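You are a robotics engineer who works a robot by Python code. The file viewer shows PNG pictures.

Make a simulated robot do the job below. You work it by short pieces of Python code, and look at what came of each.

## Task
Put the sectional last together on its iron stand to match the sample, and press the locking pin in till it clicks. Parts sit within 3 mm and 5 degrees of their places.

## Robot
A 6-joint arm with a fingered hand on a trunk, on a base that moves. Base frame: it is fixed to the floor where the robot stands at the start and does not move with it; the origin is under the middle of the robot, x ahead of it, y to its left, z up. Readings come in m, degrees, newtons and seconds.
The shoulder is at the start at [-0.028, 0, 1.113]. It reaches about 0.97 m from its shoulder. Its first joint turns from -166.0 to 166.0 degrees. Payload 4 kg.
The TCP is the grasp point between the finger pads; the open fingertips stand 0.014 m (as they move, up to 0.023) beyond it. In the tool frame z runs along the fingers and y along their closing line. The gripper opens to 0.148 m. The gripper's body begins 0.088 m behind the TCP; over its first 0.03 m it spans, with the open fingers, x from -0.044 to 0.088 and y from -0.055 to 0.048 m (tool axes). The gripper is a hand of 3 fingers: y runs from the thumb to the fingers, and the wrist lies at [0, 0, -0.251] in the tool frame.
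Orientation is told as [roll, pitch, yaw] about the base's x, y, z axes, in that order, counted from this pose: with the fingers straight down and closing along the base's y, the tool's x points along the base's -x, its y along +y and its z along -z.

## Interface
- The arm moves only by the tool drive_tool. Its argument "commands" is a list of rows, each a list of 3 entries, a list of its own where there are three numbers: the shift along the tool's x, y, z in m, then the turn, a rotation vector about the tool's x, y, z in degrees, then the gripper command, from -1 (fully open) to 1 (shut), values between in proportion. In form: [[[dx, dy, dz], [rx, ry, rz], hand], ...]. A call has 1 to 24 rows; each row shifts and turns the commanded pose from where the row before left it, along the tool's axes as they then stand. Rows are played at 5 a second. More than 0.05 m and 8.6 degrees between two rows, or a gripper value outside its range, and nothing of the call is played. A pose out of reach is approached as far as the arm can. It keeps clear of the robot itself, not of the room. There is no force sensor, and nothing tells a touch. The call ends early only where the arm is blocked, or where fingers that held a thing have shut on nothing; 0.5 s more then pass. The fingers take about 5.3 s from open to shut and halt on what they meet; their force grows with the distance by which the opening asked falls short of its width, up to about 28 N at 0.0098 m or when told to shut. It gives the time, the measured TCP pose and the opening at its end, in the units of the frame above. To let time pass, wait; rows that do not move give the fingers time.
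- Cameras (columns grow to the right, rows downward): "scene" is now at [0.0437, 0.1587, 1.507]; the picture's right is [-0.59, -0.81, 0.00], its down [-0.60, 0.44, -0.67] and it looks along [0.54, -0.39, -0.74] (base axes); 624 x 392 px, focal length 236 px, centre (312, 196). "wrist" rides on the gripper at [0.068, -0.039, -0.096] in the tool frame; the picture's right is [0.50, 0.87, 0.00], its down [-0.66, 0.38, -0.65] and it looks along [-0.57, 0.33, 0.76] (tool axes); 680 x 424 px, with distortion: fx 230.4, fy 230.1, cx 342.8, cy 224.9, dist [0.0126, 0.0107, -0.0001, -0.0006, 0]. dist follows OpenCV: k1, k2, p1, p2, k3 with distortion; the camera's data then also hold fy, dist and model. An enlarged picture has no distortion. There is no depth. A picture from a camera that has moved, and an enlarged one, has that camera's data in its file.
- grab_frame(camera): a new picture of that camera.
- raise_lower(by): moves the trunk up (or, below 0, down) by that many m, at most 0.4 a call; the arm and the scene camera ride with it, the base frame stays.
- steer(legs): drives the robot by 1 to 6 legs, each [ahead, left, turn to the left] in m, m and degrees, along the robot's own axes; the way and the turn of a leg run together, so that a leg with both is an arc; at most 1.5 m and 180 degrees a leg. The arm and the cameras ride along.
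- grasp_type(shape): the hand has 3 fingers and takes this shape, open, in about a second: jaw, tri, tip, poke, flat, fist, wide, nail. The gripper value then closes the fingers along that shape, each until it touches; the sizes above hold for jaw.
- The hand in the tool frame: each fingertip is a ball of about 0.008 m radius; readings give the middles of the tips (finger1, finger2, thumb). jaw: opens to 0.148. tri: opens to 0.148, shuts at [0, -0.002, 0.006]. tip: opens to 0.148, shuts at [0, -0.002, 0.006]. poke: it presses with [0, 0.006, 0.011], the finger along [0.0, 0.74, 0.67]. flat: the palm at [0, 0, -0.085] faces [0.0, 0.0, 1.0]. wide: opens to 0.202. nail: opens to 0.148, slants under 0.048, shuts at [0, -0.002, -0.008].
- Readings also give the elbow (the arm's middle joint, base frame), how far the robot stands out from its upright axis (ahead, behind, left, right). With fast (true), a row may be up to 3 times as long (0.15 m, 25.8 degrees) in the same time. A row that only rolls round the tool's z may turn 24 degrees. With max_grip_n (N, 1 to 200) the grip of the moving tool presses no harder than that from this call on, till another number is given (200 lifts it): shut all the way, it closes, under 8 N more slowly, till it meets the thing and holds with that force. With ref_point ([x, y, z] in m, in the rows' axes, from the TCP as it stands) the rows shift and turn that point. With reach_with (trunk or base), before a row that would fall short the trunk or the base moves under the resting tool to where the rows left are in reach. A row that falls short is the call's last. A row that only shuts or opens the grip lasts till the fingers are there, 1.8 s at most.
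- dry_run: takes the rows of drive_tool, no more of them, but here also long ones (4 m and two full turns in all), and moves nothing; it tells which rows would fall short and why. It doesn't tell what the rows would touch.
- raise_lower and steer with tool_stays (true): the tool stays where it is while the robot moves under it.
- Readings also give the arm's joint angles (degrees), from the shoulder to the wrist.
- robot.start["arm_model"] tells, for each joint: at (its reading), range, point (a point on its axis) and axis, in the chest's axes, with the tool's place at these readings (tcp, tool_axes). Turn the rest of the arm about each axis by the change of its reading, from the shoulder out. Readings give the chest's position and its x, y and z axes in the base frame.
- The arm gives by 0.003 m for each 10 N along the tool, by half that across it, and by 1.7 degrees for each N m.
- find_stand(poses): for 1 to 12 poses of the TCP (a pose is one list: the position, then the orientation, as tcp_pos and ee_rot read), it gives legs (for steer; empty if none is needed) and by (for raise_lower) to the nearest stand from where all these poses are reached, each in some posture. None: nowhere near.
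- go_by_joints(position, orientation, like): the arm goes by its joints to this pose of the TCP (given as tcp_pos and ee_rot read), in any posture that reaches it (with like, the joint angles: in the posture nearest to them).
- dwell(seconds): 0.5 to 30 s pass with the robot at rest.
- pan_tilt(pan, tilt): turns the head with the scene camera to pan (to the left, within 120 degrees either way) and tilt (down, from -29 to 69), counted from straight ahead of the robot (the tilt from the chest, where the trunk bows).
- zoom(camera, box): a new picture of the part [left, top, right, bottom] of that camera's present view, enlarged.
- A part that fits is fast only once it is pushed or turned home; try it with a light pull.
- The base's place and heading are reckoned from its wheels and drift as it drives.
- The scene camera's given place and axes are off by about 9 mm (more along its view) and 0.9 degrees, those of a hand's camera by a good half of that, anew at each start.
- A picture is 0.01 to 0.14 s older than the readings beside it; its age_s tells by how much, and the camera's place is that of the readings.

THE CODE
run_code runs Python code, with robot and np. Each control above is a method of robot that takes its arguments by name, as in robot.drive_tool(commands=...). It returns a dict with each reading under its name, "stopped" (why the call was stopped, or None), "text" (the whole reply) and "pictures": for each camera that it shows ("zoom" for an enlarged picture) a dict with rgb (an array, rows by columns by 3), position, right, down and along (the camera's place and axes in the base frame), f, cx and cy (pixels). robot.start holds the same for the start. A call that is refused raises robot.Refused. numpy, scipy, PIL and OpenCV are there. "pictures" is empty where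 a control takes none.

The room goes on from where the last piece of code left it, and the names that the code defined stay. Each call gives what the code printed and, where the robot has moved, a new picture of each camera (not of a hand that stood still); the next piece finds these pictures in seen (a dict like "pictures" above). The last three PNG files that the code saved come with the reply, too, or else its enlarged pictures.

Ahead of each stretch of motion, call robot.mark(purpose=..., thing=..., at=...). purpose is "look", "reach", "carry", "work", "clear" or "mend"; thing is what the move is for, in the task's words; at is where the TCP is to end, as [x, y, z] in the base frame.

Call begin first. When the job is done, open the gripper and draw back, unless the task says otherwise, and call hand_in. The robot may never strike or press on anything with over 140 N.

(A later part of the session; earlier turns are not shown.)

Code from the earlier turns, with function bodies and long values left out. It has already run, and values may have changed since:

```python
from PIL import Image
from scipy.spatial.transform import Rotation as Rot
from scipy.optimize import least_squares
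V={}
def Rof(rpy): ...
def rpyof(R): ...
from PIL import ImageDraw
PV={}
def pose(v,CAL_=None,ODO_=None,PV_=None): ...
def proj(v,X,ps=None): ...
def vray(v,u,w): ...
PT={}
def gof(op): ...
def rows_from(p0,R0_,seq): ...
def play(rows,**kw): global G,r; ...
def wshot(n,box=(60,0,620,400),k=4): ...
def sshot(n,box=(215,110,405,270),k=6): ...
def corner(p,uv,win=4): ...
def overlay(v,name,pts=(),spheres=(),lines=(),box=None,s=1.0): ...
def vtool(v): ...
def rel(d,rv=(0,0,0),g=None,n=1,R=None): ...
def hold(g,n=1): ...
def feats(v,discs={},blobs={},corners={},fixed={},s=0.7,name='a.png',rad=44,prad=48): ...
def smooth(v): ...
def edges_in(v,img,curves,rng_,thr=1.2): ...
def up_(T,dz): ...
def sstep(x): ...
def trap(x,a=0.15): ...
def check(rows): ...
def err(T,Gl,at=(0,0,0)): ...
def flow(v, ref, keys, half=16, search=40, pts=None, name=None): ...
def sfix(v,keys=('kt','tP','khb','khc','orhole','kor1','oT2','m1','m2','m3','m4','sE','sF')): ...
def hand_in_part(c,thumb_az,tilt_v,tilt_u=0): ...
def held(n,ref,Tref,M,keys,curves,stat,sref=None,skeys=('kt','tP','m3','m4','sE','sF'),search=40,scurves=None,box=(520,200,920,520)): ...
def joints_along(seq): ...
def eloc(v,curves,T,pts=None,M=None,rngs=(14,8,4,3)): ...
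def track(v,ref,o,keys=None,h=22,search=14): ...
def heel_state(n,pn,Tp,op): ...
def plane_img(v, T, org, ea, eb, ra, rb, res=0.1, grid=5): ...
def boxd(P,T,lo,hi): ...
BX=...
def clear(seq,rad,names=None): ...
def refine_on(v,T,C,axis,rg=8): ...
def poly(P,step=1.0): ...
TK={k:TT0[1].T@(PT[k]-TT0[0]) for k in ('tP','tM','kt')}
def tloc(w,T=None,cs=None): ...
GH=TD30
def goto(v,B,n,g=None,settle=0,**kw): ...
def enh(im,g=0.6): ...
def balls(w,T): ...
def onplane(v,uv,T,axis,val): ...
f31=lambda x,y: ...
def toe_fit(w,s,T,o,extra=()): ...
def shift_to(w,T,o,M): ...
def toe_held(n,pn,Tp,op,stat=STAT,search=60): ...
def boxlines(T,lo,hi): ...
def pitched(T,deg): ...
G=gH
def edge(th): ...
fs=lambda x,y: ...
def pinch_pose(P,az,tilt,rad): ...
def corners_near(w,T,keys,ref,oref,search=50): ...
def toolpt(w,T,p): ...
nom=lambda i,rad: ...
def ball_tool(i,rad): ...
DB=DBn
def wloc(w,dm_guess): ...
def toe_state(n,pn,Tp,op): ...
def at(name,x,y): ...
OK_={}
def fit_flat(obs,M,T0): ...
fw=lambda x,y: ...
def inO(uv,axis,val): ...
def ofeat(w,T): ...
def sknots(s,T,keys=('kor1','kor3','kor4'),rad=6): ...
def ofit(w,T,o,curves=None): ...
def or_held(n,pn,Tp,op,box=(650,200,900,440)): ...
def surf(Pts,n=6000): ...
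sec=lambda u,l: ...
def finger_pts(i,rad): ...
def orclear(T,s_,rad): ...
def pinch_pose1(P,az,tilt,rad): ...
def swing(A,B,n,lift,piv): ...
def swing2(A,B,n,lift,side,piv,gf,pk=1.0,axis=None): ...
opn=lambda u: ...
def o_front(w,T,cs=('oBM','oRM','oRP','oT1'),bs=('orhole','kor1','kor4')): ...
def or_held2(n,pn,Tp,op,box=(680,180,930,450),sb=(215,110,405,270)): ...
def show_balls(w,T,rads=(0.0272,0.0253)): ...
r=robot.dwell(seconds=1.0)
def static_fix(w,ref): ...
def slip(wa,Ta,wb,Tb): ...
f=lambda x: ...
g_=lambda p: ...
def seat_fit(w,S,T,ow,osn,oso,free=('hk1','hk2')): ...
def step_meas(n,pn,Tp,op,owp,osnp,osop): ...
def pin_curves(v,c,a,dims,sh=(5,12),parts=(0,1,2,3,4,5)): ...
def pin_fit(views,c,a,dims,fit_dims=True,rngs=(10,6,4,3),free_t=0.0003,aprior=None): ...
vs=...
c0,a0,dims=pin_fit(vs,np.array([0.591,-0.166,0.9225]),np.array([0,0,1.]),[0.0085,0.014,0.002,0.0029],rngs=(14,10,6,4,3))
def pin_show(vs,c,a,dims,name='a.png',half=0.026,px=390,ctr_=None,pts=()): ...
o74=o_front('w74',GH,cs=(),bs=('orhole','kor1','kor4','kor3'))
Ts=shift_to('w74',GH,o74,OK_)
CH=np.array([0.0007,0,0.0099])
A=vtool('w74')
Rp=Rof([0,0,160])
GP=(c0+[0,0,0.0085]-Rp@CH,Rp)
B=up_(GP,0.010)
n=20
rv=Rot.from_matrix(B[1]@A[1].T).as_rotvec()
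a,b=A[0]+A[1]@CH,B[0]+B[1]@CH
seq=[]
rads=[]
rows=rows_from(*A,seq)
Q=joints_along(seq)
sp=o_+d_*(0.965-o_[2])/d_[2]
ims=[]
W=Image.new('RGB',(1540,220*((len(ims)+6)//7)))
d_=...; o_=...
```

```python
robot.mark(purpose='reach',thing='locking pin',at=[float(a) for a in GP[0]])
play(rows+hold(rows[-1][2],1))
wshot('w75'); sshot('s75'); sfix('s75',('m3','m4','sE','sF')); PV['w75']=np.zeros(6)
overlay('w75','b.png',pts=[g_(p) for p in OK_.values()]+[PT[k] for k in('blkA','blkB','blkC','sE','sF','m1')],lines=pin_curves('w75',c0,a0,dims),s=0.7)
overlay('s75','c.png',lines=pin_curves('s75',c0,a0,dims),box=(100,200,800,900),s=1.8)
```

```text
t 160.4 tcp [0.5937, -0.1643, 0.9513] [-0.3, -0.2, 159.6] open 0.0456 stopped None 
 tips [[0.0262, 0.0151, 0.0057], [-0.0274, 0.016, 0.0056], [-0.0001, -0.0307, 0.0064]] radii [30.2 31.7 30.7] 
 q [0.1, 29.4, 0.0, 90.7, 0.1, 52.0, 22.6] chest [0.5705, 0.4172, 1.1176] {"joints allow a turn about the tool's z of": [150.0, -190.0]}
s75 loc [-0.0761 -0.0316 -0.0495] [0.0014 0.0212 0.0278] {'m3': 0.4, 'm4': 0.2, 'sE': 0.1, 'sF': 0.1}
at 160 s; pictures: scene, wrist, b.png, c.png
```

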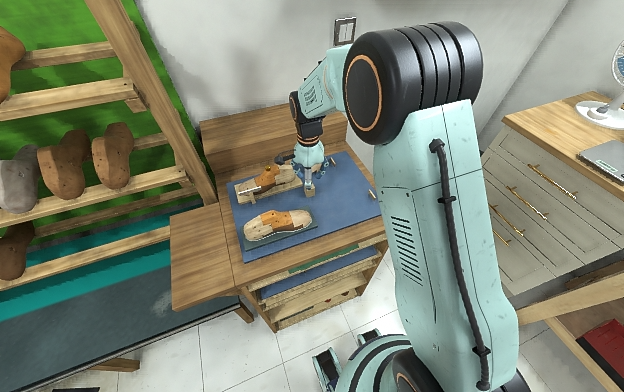

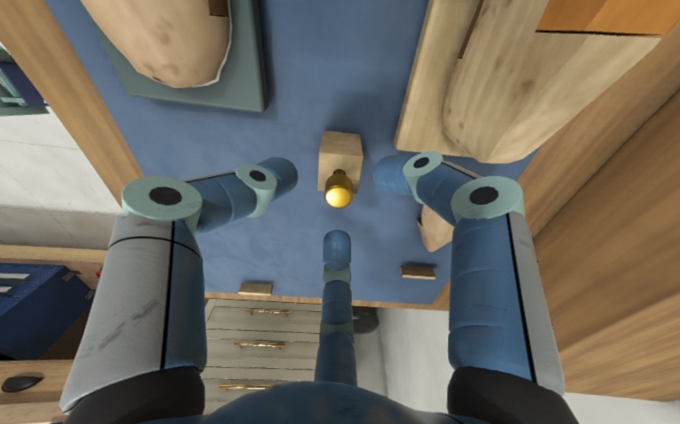

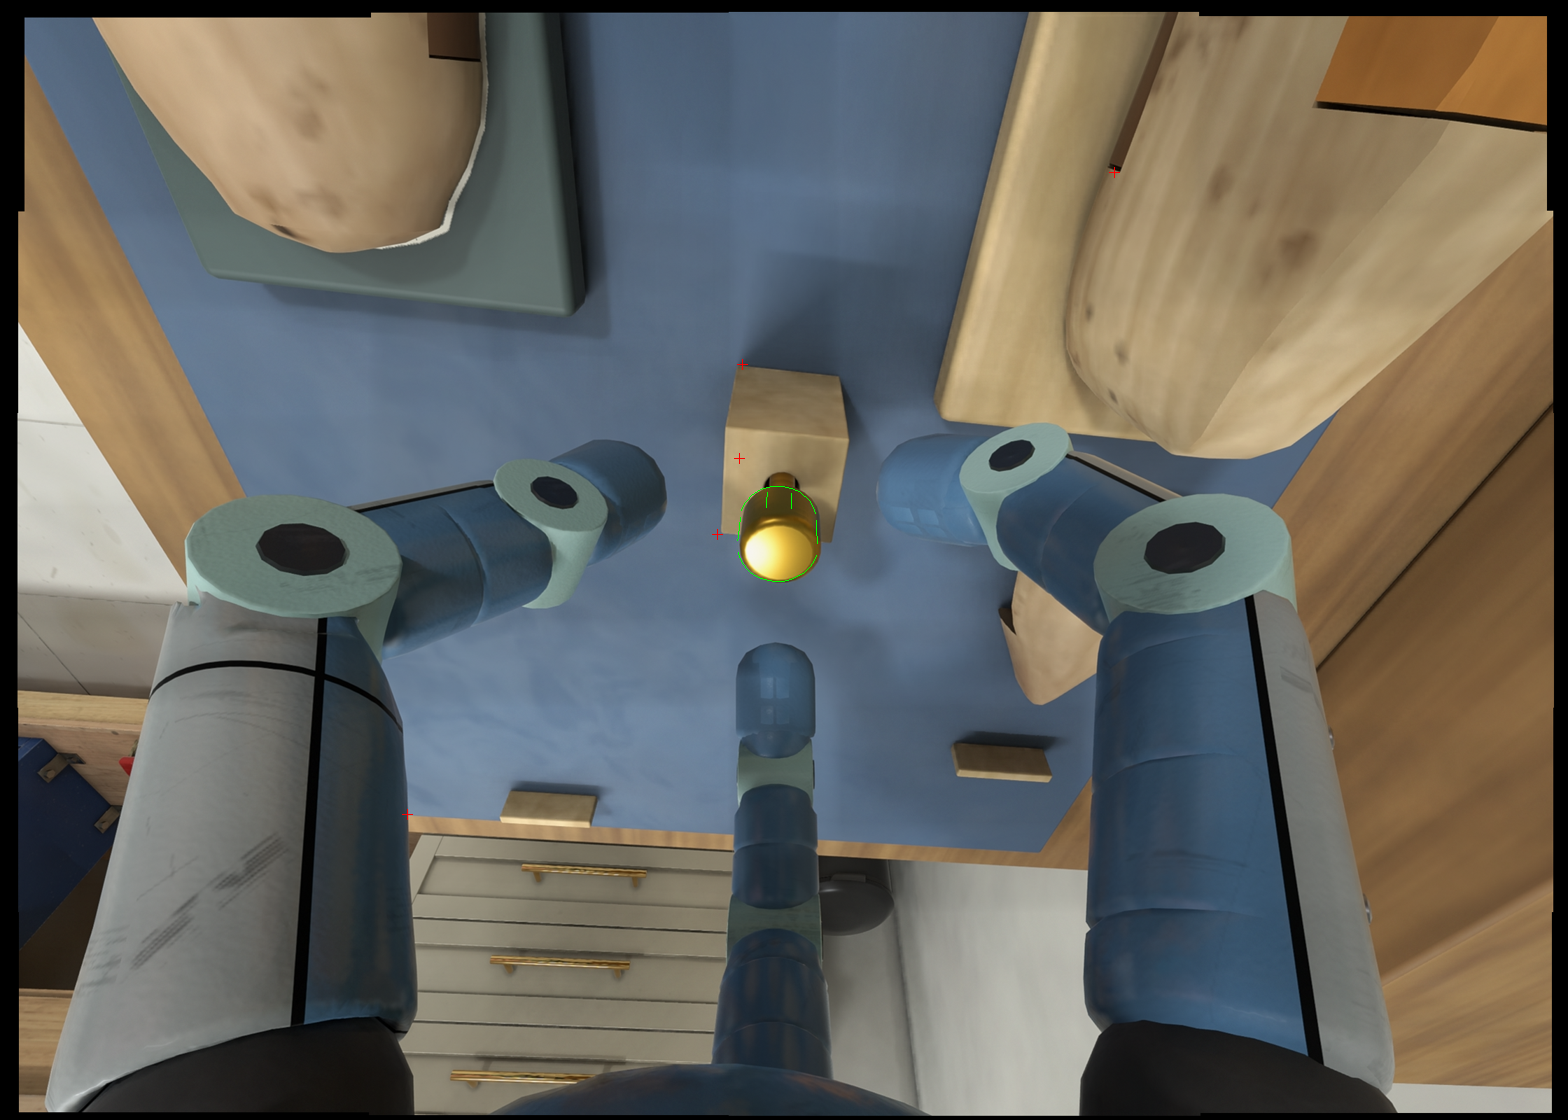

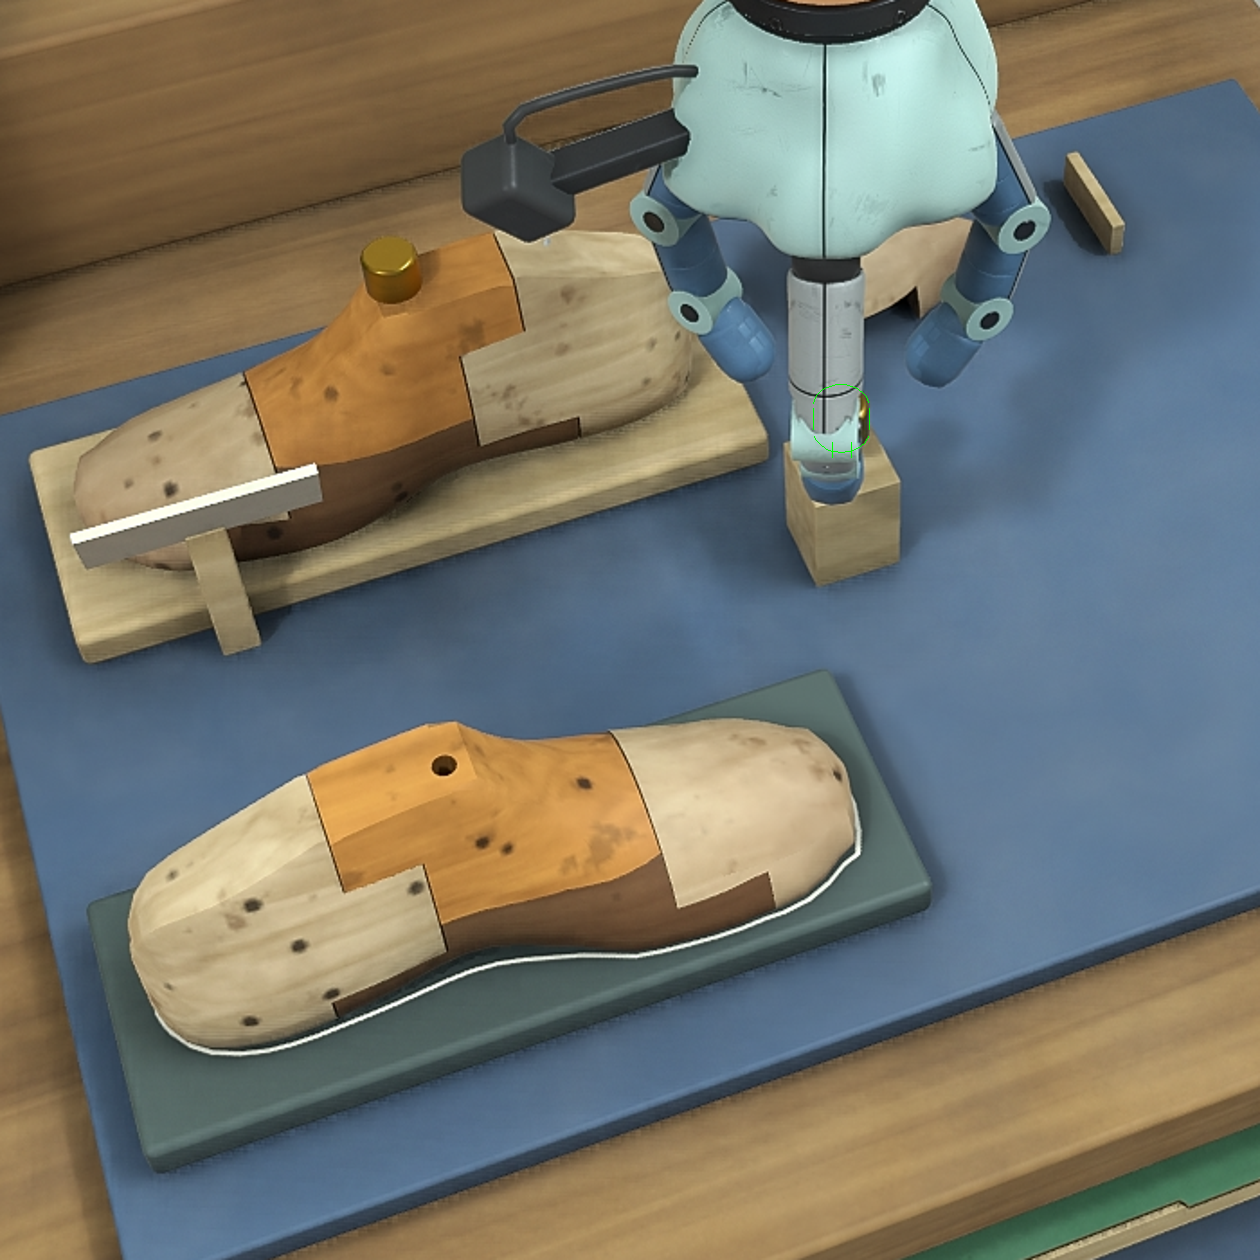

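```python
ow=feats('w75',corners={'blkB':(737,367),'blkC':(721,533),'sF':(1110,168),'nP':(429,56),'slA':(957,777)},blobs={'kt':(284,231)})
X={**PT,'nP':g_(TK['nP']),'kt':g_(TK['kt'])}
print({k:np.round(proj('w75',X[k])-ow[k],1).tolist() for k in ow})
def pin_loc(w,c,a,ow={},X={},parts=(0,1,4,5),sh=(5,12),rot=0.002):
    img=smooth(w); p0=PV[w].copy(); x=np.zeros(6)
    for rg in (8,5,3):
        PV[w]=p0+x; D=edges_in(w,img,pin_curves(w,c,a,dims,parts=parts,sh=sh),rg)
        def f(x):
            PV[w]=p0+x; C=pin_curves(w,c,a,dims,parts=parts,sh=sh); P=np.array([C[p][q] for p,q,_,_ in D])
            return np.concatenate([((proj(w,P)-np.array([e[2] for e in D]))*np.array([e[3] for e in D])).sum(1)*0.5]+[(proj(w,X[k])-ow[k])/1.5 for k in ow]+[x[3:]/rot,x[:3]/0.002])
        s=least_squares(f,x,x_scale=1e-3,loss='soft_l1'); x=s.x
    f(x); print(w,np.round(x*1e3,2),np.round(s.fun[len(D):],1),np.median(np.abs(s.fun[:len(D)]))*2)
    t_,R_=vtool(w); print('chuck - head bottom',np.round((t_+R_@CH-c)*1e3,2),rpyof(R_))
pin_loc('w75',c0,a0,ow,X)
t_,R_=vtool('w75'); sp_=[(t_+R_@ball_tool(i,0.0308),0.0088) for i in range(3)]
overlay('s75','c.png',spheres=sp_,lines=pin_curves('s75',c0,a0,dims),box=(450,330,690,540),s=4)
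overlay('w75','b.png',spheres=sp_,lines=pin_curves('w75',c0,a0,dims,parts=(0,1,4,5)),box=(750,500,1450,1100),s=1.6)
```

```text
{'kt': [-1.9, 5.1], 'blkB': [7.3, -1.1], 'blkC': [-5.8, 2.0], 'sF': [8.8, 8.2], 'nP': [-7.6, 4.4], 'slA': [2.2, -6.0]}
w75 [-1.02  0.71 -0.12 -0.11 -4.14  1.98] [ 0.1  0.9  6.9 -1.  -1.9  1.2 10.   4.6 -2.1 -0.1  2.7 -2.3 -0.1 -2.1  1.  -0.5  0.4 -0.1] 0.5357980188950803
chuck - head bottom [ 1.55  1.53 19.97] [ -0.3917   0.2524 159.7597]
at 160 s; pictures: a.png, c.png, b.png
```

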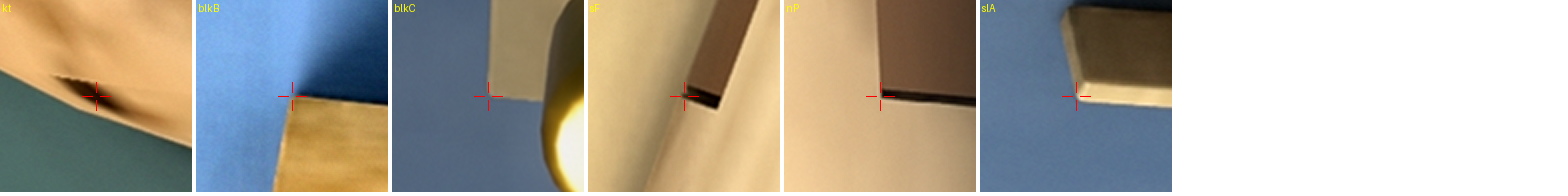

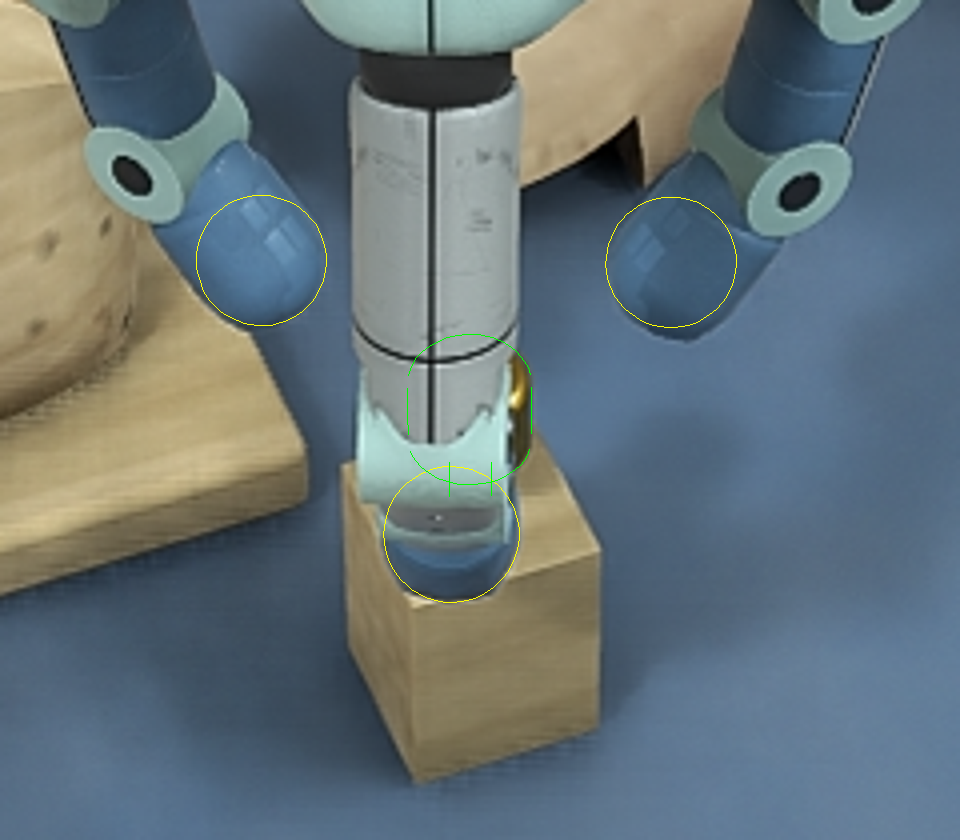

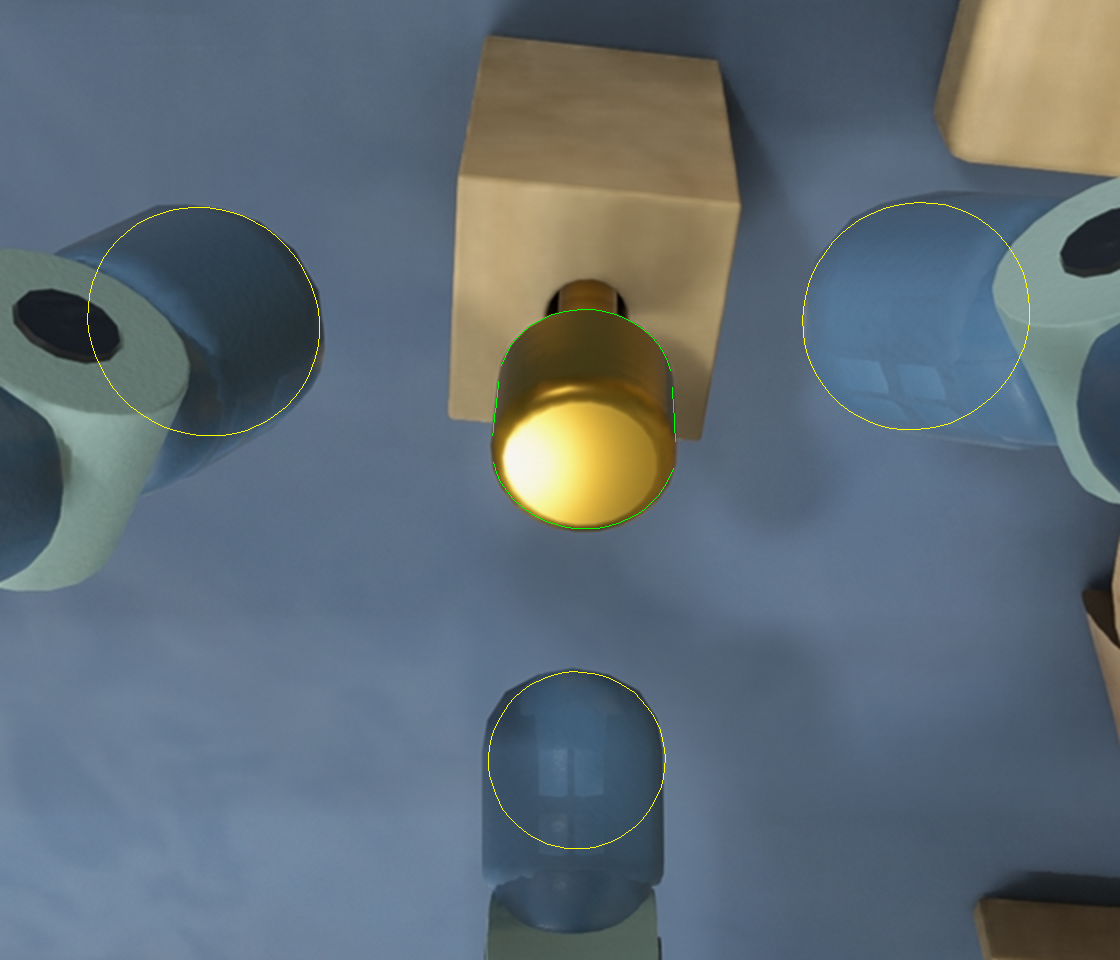

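```python
CH=np.array([0.0007,0,0.0103]); GP=(c0+[0,0,0.0080]-Rp@CH,Rp)
X={k:(lambda o,d,p:o+d*((p-o)@d))(*vray('w75',*ow[k]),X[k]) for k in ow}
goto('w75',GP,4,g=gof(0.028),settle=1)
wshot('w76'); PV['w76']=PV['w75'].copy(); ow76=flow('w76','w75',list(X),pts=X); pin_loc('w76',c0,a0,ow76,X,rot=0.001)
t_,R_=vtool('w76'); rad=np.hypot(*np.array(r['fingertips'])[:,:2].T).mean(); sp_=[(t_+R_@ball_tool(i,rad),0.0088) for i in range(3)]
overlay('w76','b.png',spheres=sp_,lines=pin_curves('w76',c0,a0,dims,parts=(0,1,4,5)),box=(750,500,1450,1100),s=1.6)
```

```text
t 161.9 tcp [0.5922, -0.166, 0.9404] [0.2, -0.1, 160.1] open 0.0289 stopped None 
 tips [[0.019, 0.0098, 0.0046], [-0.0181, 0.0101, 0.0045], [-0.0004, -0.0214, 0.0044]] radii [21.4 20.7 21.4] 
 q [0.2, 30.2, 0.0, 91.3, -0.1, 50.1, 22.1] chest [0.5705, 0.4172, 1.1176] {"joints allow a turn about the tool's z of": [150.0, -190.0]}
w76 [ 0.6   1.15  0.11 -4.23 -0.29  0.94] [ 1.5  1.2  2.1 -0.1  2.6  0.3  5.7 -0.1  1.5 -0.9 -4.2 -0.3  0.9  0.3  0.6  0.1] 0.8435990440798968
chuck - head bottom [-0.02  1.58  8.32] [  0.3723   0.3111 160.2464]
at 162 s; pictures: scene, wrist, b.png
```

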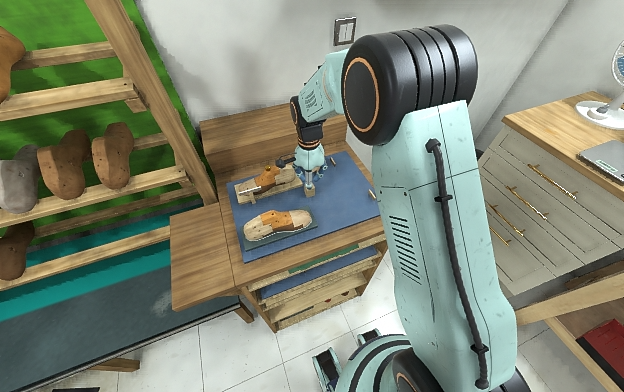

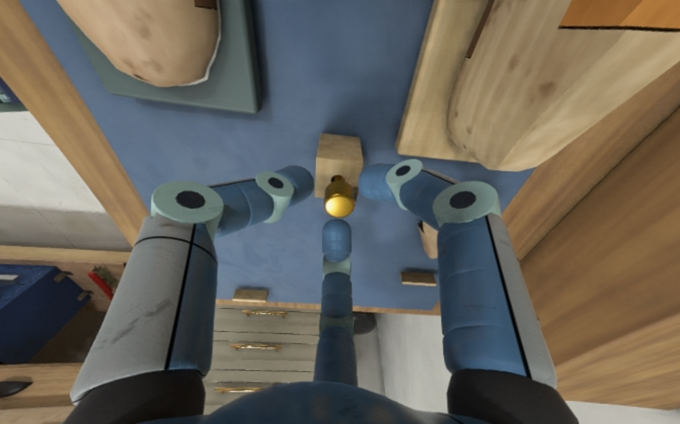

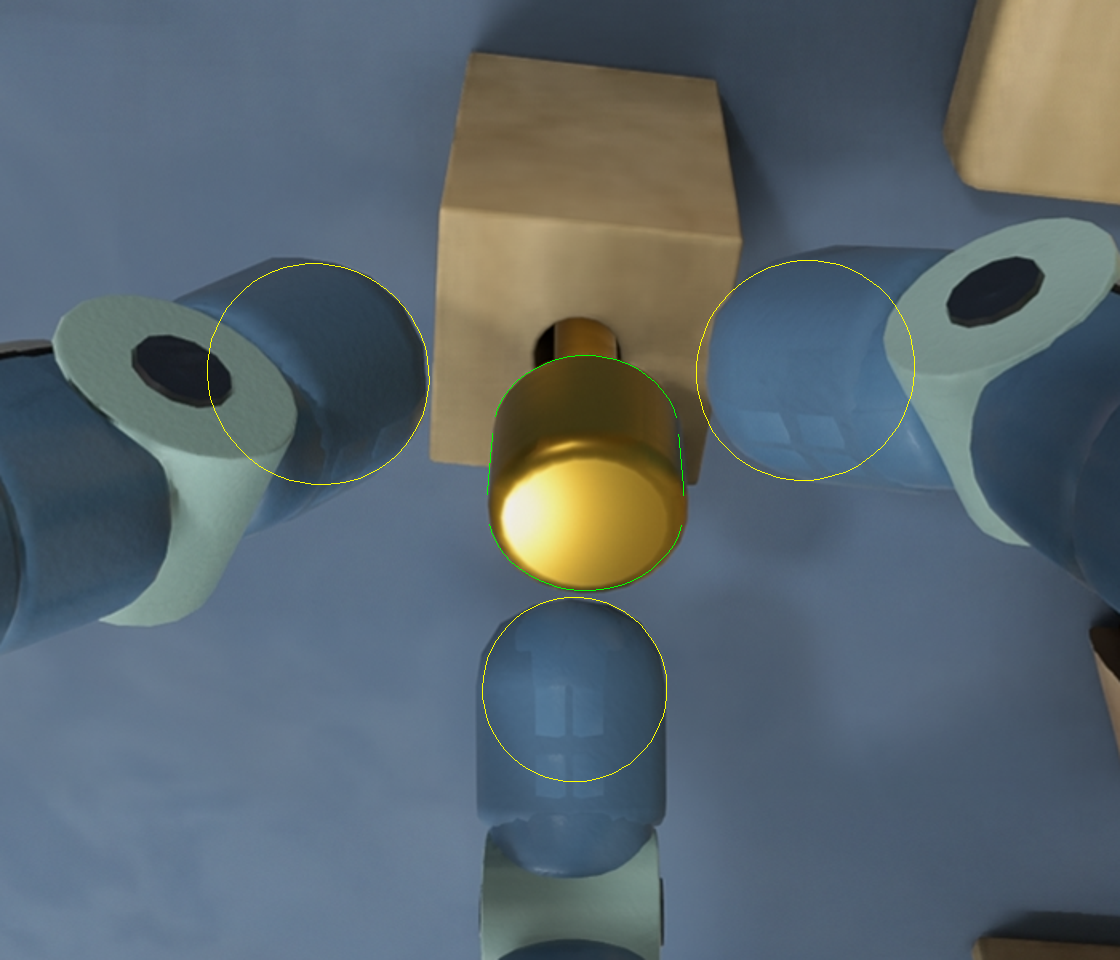

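```python
def sloc(w,o,X,rot=0.002):
    p0=PV[w].copy()
    def f(x):
        PV[w]=p0+x; return np.concatenate([(proj(w,X[k])-o[k])/0.7 for k in o]+[x[3:]/rot,x[:3]/0.003])
    s=least_squares(f,np.zeros(6),x_scale=1e-3,loss='soft_l1'); f(s.x); print(w,np.round(s.x*1e3,2),{k:round(float(np.hypot(*s.fun[2*i:2*i+2]))*.7,1) for i,k in enumerate(o)})
PV['w76']=PV['w75'].copy()
for k,uv in {'bt1':(458,176),'bt2':(741,206)}.items():
    o_,d_=vray('w75',*corner(V['w75'],np.array(uv)/1.6+[750,500])); X[k]=o_+d_*(0.9083-o_[2])/d_[2]
ow76=flow('w76','w75',list(X),pts=X); sloc('w76',ow76,X)
t_,R_=vtool('w76'); print('chuck - c0',np.round((t_+R_@CH-c0)*1e3,2),rpyof(R_))
c1,a1,_=pin_fit({'w76':dict(parts=(0,1,2,3,4,5),sh=(11,15))},c0,a0,dims,fit_dims=False,free_t=1e-5,aprior=0.02); print((c1-c0)*1e3)
```

```text
w76 [ 0.4  -0.15  0.68 -0.42 -2.98  0.98] {'kt': 0.9, 'blkB': 0.5, 'blkC': 1.2, 'sF': 1.1, 'slA': 0.3, 'bt1': 0.2, 'bt2': 0.2}
chuck - c0 [0.07 0.67 8.65] [  0.1145   0.3823 160.2478]
pin [ 0.5915 -0.1678  0.9225] lean [-0.6  -1.07] dims [ 8.41 13.07  2.15  2.87] med 0.37 inl 64 90
[-0.0562 -0.8891  0.041 ]
at 162 s; pictures: none, as the robot has not moved
```

```python
play(hold(1.0,4),max_grip_n=15)
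wshot('w77'); PV['w77']=PV['w76'].copy(); ow77=flow('w77','w75',list(X),pts=X); sloc('w77',ow77,X)
sshot('s77'); sfix('s77',('m3','m4','sE','sF'))
t_,R_=vtool('w77'); sp_=[(t_+R_@p,0.0088) for p in np.array(r['fingertips'])+np.array(DB)]; print([np.round((p-c0)*1e3,1) for p,_ in sp_])
overlay('w77','b.png',spheres=sp_,lines=pin_curves('w77',c0,a0,dims,parts=(0,1,4,5)),box=(850,550,1350,1050),s=2.2)
overlay('s77','c.png',spheres=sp_,lines=pin_curves('s77',c0,a0,dims),box=(450,330,690,540),s=4)
```

```text
t 164.2 tcp [0.5923, -0.166, 0.9403] [0.2, -0.1, 160.1] open 0.014 stopped None 
 tips [[0.0109, 0.0063, 0.0055], [-0.0119, 0.0076, 0.0046], [-0.0003, -0.0137, 0.0049]] radii [12.6 14.1 13.7] 
 q [0.2, 30.2, 0.0, 91.3, -0.1, 50.1, 22.1] chest [0.5705, 0.4172, 1.1176] {"joints allow a turn about the tool's z of": [150.0, -190.0]}
lost blkC 0.35
w77 [-0.09 -0.04  0.22  0.15 -0.96 -0.02] {'kt': 0.2, 'blkB': 0.3, 'sF': 0.3, 'slA': 0.1, 'bt1': 0.5, 'bt2': 0.3}
s77 loc [-0.0857 -0.0265 -0.0471] [0.0012 0.0229 0.0289] {'m3': 0.4, 'm4': 0.3, 'sE': 0.1, 'sF': 0.1}
[array([  8.9, -10.1,   8.9]), array([-15. ,  -2.8,  11.4]), array([ 5. , 15.3, 10.1])]
at 164 s; pictures: scene, wrist, b.png, c.png
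```

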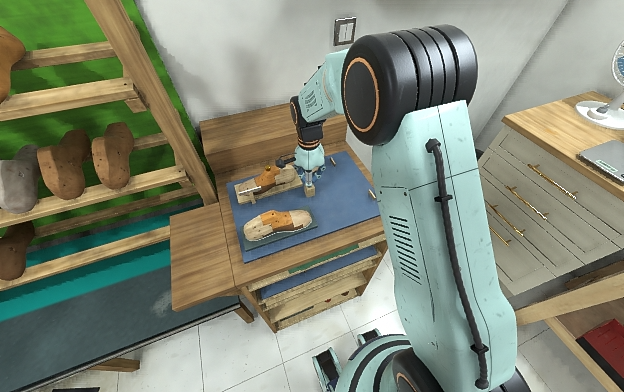

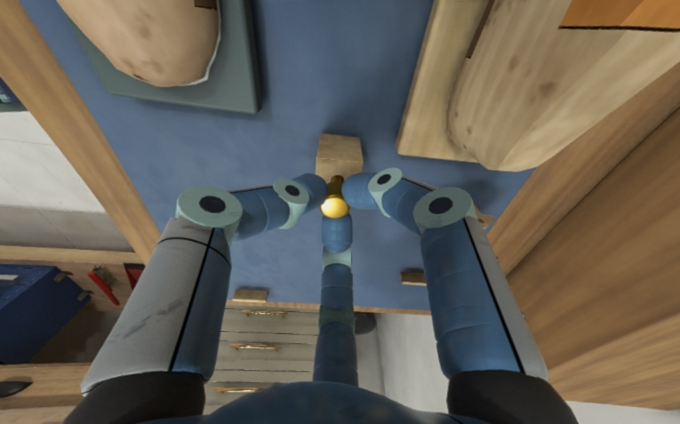

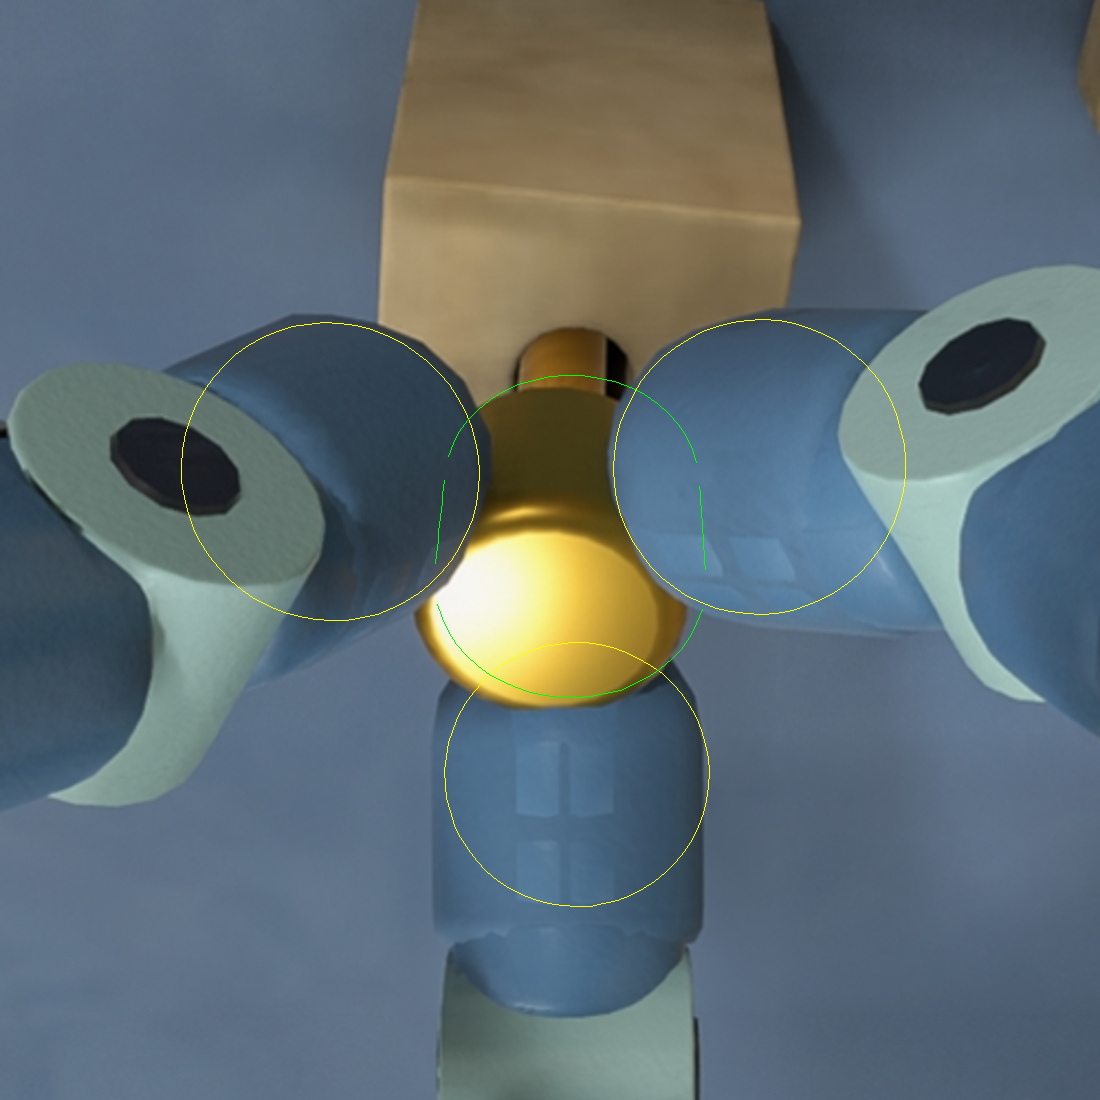

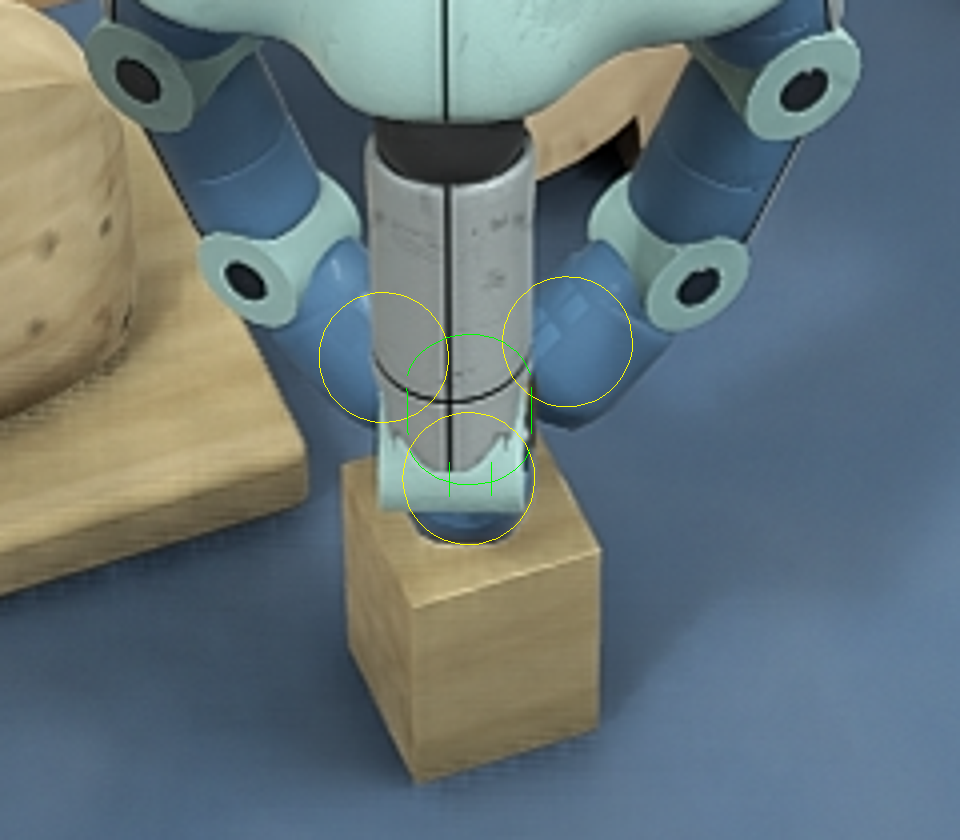

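```python
HT=g_(np.array([0,0,0.0412]))
robot.mark(purpose='carry',thing='locking pin',at=[float(a) for a in HT+[0,0,0.024]])
play(rel([0,-0.0005,0.004])+rel([0,0,0.021],n=3)+rel([0,0,0.005]))
wshot('w78'); PV['w78']=PV['w77'].copy(); ow78=flow('w78','w75',list(X),pts=X); sloc('w78',ow78,X)
sshot('s78'); sfix('s78',('m3','m4','sE','sF')); err(vtool('w78'),vtool('w77'))
W=Image.new('RGB',(1600,800)); W.paste(overlay('w77','b.png',box=(900,580,1300,980),s=2),(0,0)); W.paste(overlay('w78','b.png',box=(900,580,1300,980),s=2),(800,0)); W.save('b.png')
overlay('s78','c.png',box=(450,300,690,540),s=4);
```

```text
t 165.6 tcp [0.5923, -0.1672, 0.9697] [0.2, -0.1, 160.1] open 0.014 stopped None 
 tips [[0.0109, 0.0063, 0.0055], [-0.0119, 0.0076, 0.0046], [-0.0003, -0.0137, 0.0049]] radii [12.6 14.1 13.7] 
 q [0.2, 27.9, 0.0, 89.8, -0.1, 53.9, 22.1] chest [0.5705, 0.4173, 1.1176] {"joints allow a turn about the tool's z of": [150.0, -190.0]}
lost blkC 0.76
w78 [-1.41 -0.6  -0.45 -0.65  0.83  0.23] {'kt': 0.4, 'blkB': 0.5, 'sF': 0.1, 'nP': 0.1, 'slA': 0.3, 'bt1': 0.2, 'bt2': 0.3}
s78 loc [-0.0727  0.0098 -0.0355] [0.0029 0.0216 0.0276] {'m3': 0.3, 'm4': 0.2, 'sE': 0.1, 'sF': 0.1}
offset mm [ 0.3482 -1.2874 29.8356] deg [0.0784 0.0864 0.0192]
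at 166 s; pictures: scene, wrist, b.png, c.png
```

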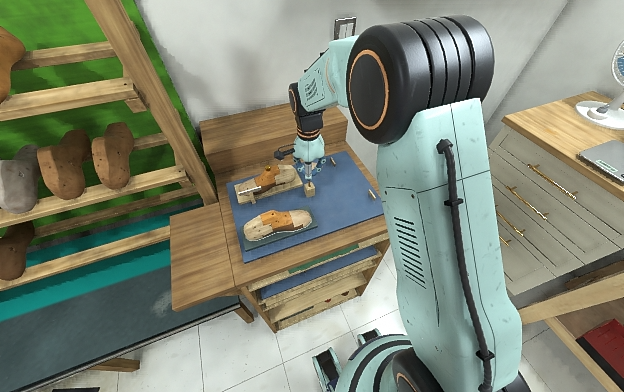

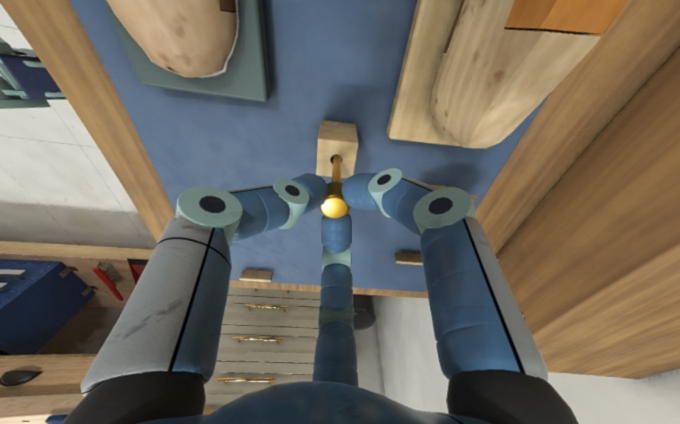

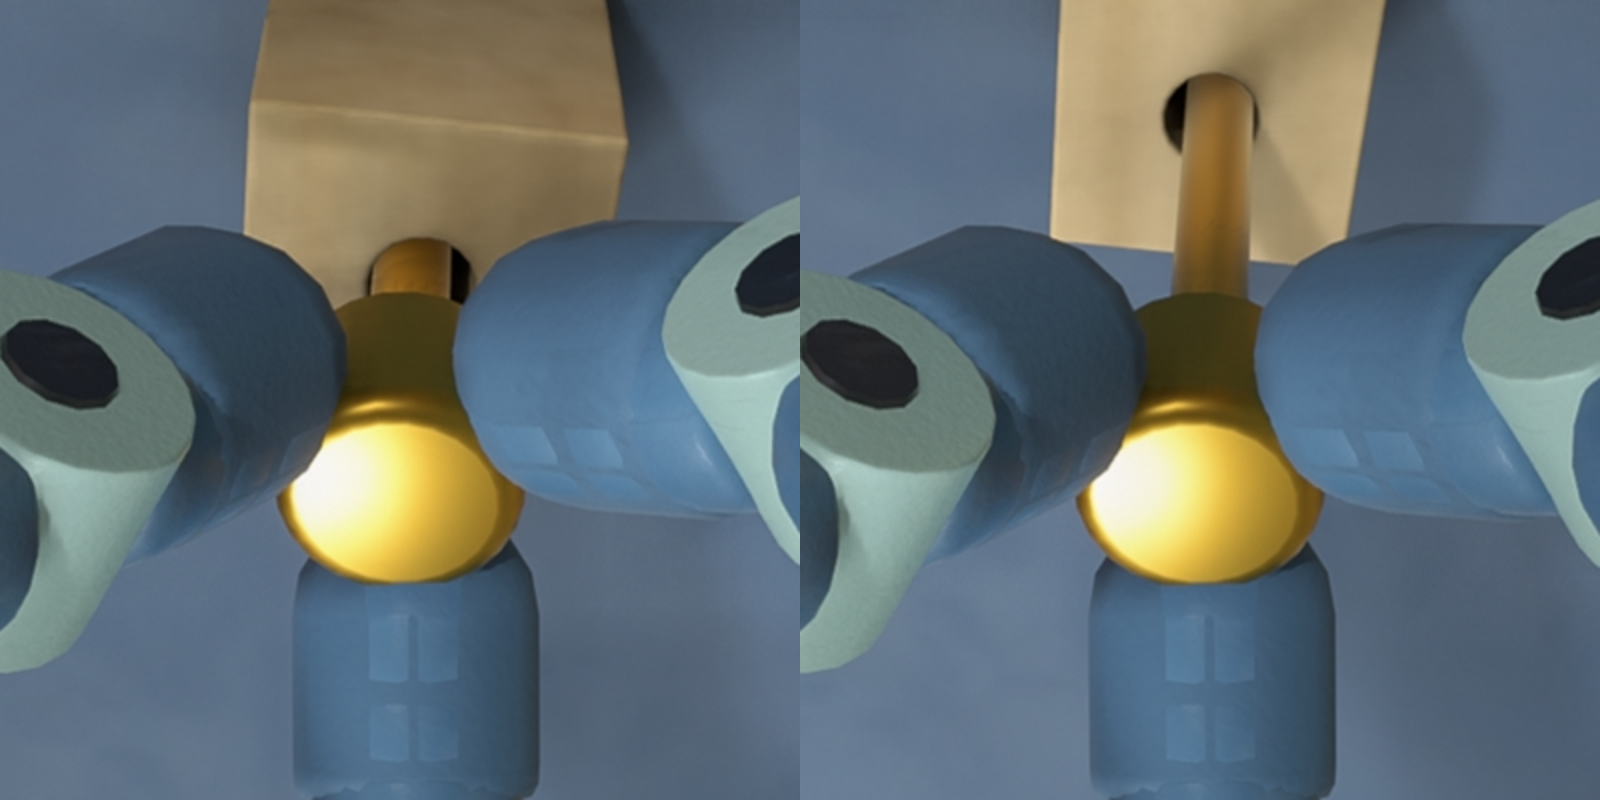

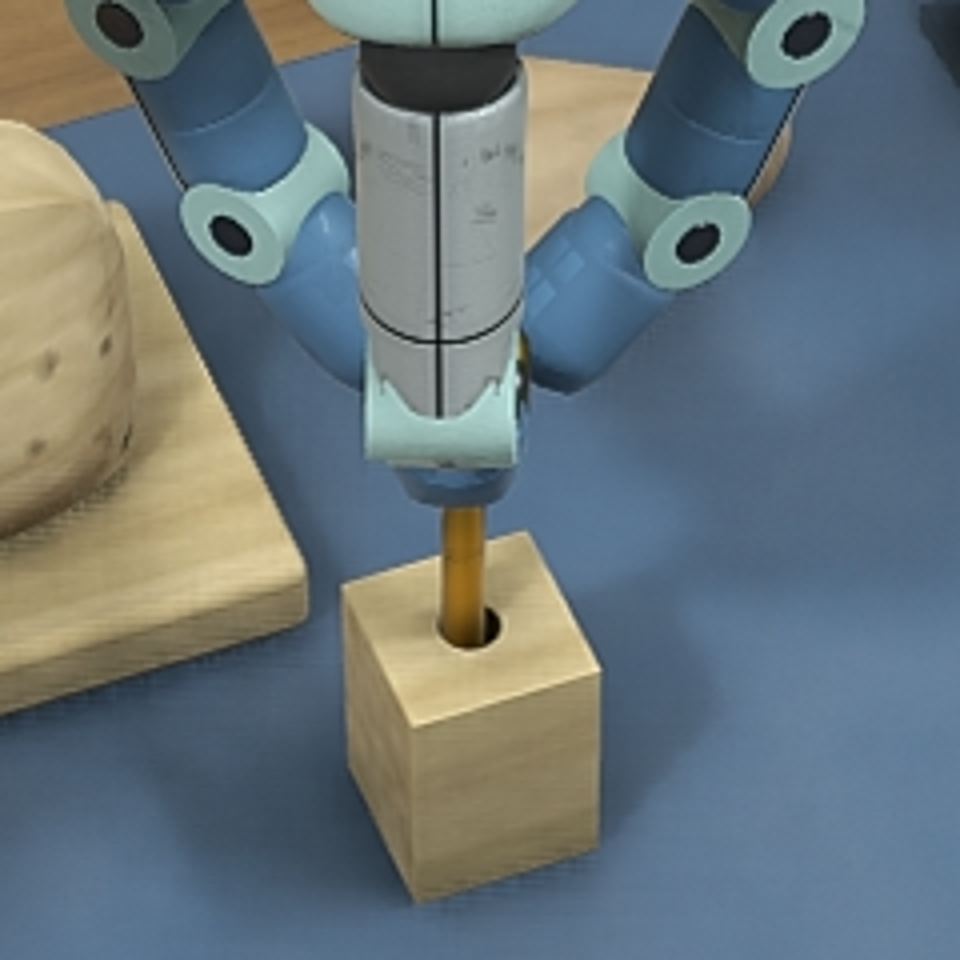

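```python
_pc=pin_curves
def pin_curves(v,c,a,dims,sh=(5,12),parts=(0,1,2,3,4,5),held=False):
    C=_pc(v,c,a,dims,sh=sh)
    if held: C[4]=C[4][7:15]
    return [C[i] for i in parts]
c2,a2,_=pin_fit({'w78':dict(parts=(2,3,4,5),sh=(12,42),held=True),'s78':dict(parts=(2,3),sh=(19,42))},c0+[0,0,0.0303],np.array([-0.015,0.015,1.]),dims,fit_dims=False,free_t=1e-4,rngs=(8,5,3,3))
A=vtool('w78')
def up_rot(a): 
    ax=np.cross(a,[0,0,1.]); return Rot.from_rotvec(ax/np.linalg.norm(ax)*np.arcsin(np.linalg.norm(ax))).as_matrix()
ct=A[1].T@(c2-A[0]); at=A[1].T@a2; print(ct*1e3,at)
Rb=up_rot(a2)@A[1]; B=(HT+[0,0,0.054+0.008]-Rb@ct,Rb)
n=14; rv=Rot.from_matrix(B[1]@A[1].T).as_rotvec(); seq=[]
for u in np.arange(1,n+1)/n:
    s_=float(trap((u-0.19)/0.76,0.3)); p=A[0]+(B[0]-A[0])*s_; zt=B[0][2]+0.012; p[2]=A[0][2]+(zt-A[0][2])*sstep(u/0.6)+(B[0][2]-zt)*sstep((u-0.72)/0.28)
    seq.append((p,Rot.from_rotvec(rv*s_).as_matrix()@A[1],G))
print(np.round([p+R@(ct-at*0.054) for p,R,_ in seq],4).tolist())
assert np.degrees(np.linalg.norm(rv))<4
rows=rows_from(*A,seq); check(rows); play(rows+hold(G,1))
wshot('w79'); PV['w79']=PV['w78'].copy(); sshot('s79',(215,150,330,270)); sfix('s79',('m3','m4','sE','sF'))
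t_,R_=vtool('w79')
overlay('w79','b.png',pts=[g_(p) for p in OK_.values()],lines=pin_curves('w79',t_+R_@ct,R_@at,dims,sh=(12,50),parts=(2,3,4,5),held=True),s=0.7)
overlay('s79','c.png',pts=[HT],box=(130,200,620,620),s=3);
```

```text
pin [ 0.5913 -0.1675  0.9526] lean [-2.16 -0.4 ] dims [ 8.41 13.07  2.15  2.87] med 0.45 inl 117 148
[-0.0259  0.1564 18.7176] [-0.0275  0.0199 -0.9994]
[[0.5933, -0.1671, 0.9015], [0.5933, -0.1671, 0.9091], [0.5937, -0.1669, 0.9201], [0.5986, -0.1632, 0.9328], [0.6094, -0.1553, 0.9458], [0.6261, -0.1431, 0.9576], [0.6448, -0.1293, 0.9667], [0.6636, -0.1155, 0.9717], [0.6824, -0.1018, 0.9722], [0.7011, -0.088, 0.9722], [0.7175, -0.0759, 0.9705], [0.7281, -0.0682, 0.9664], [0.7328, -0.0647, 0.9621], [0.7331, -0.0645, 0.9602]]
14 rows; max step 0.02532167190569932 max turn 0.2951108477044351
t 168.7 tcp [0.7349, -0.0647, 1.0309] [0.9, -2.3, 160.1] open 0.014 stopped None 
 tips [[0.0109, 0.0063, 0.0055], [-0.0119, 0.0076, 0.0046], [-0.0003, -0.0137, 0.0049]] radii [12.6 14.1 13.7] 
 q [-19.9, 14.5, 0.0, 102.2, -6.1, 56.6, 45.4] chest [0.5705, 0.4173, 1.1176] {"joints allow a turn about the tool's z of": [120.0, -210.0]}
lost m4 0.75
lost sE 0.67
lost sF 0.67
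s79 loc [-0.0741  0.02   -0.0211] [ 0.006   0.0153 -0.0066] {'m3': 0.1}
at 169 s; pictures: scene, wrist, b.png, c.png
```

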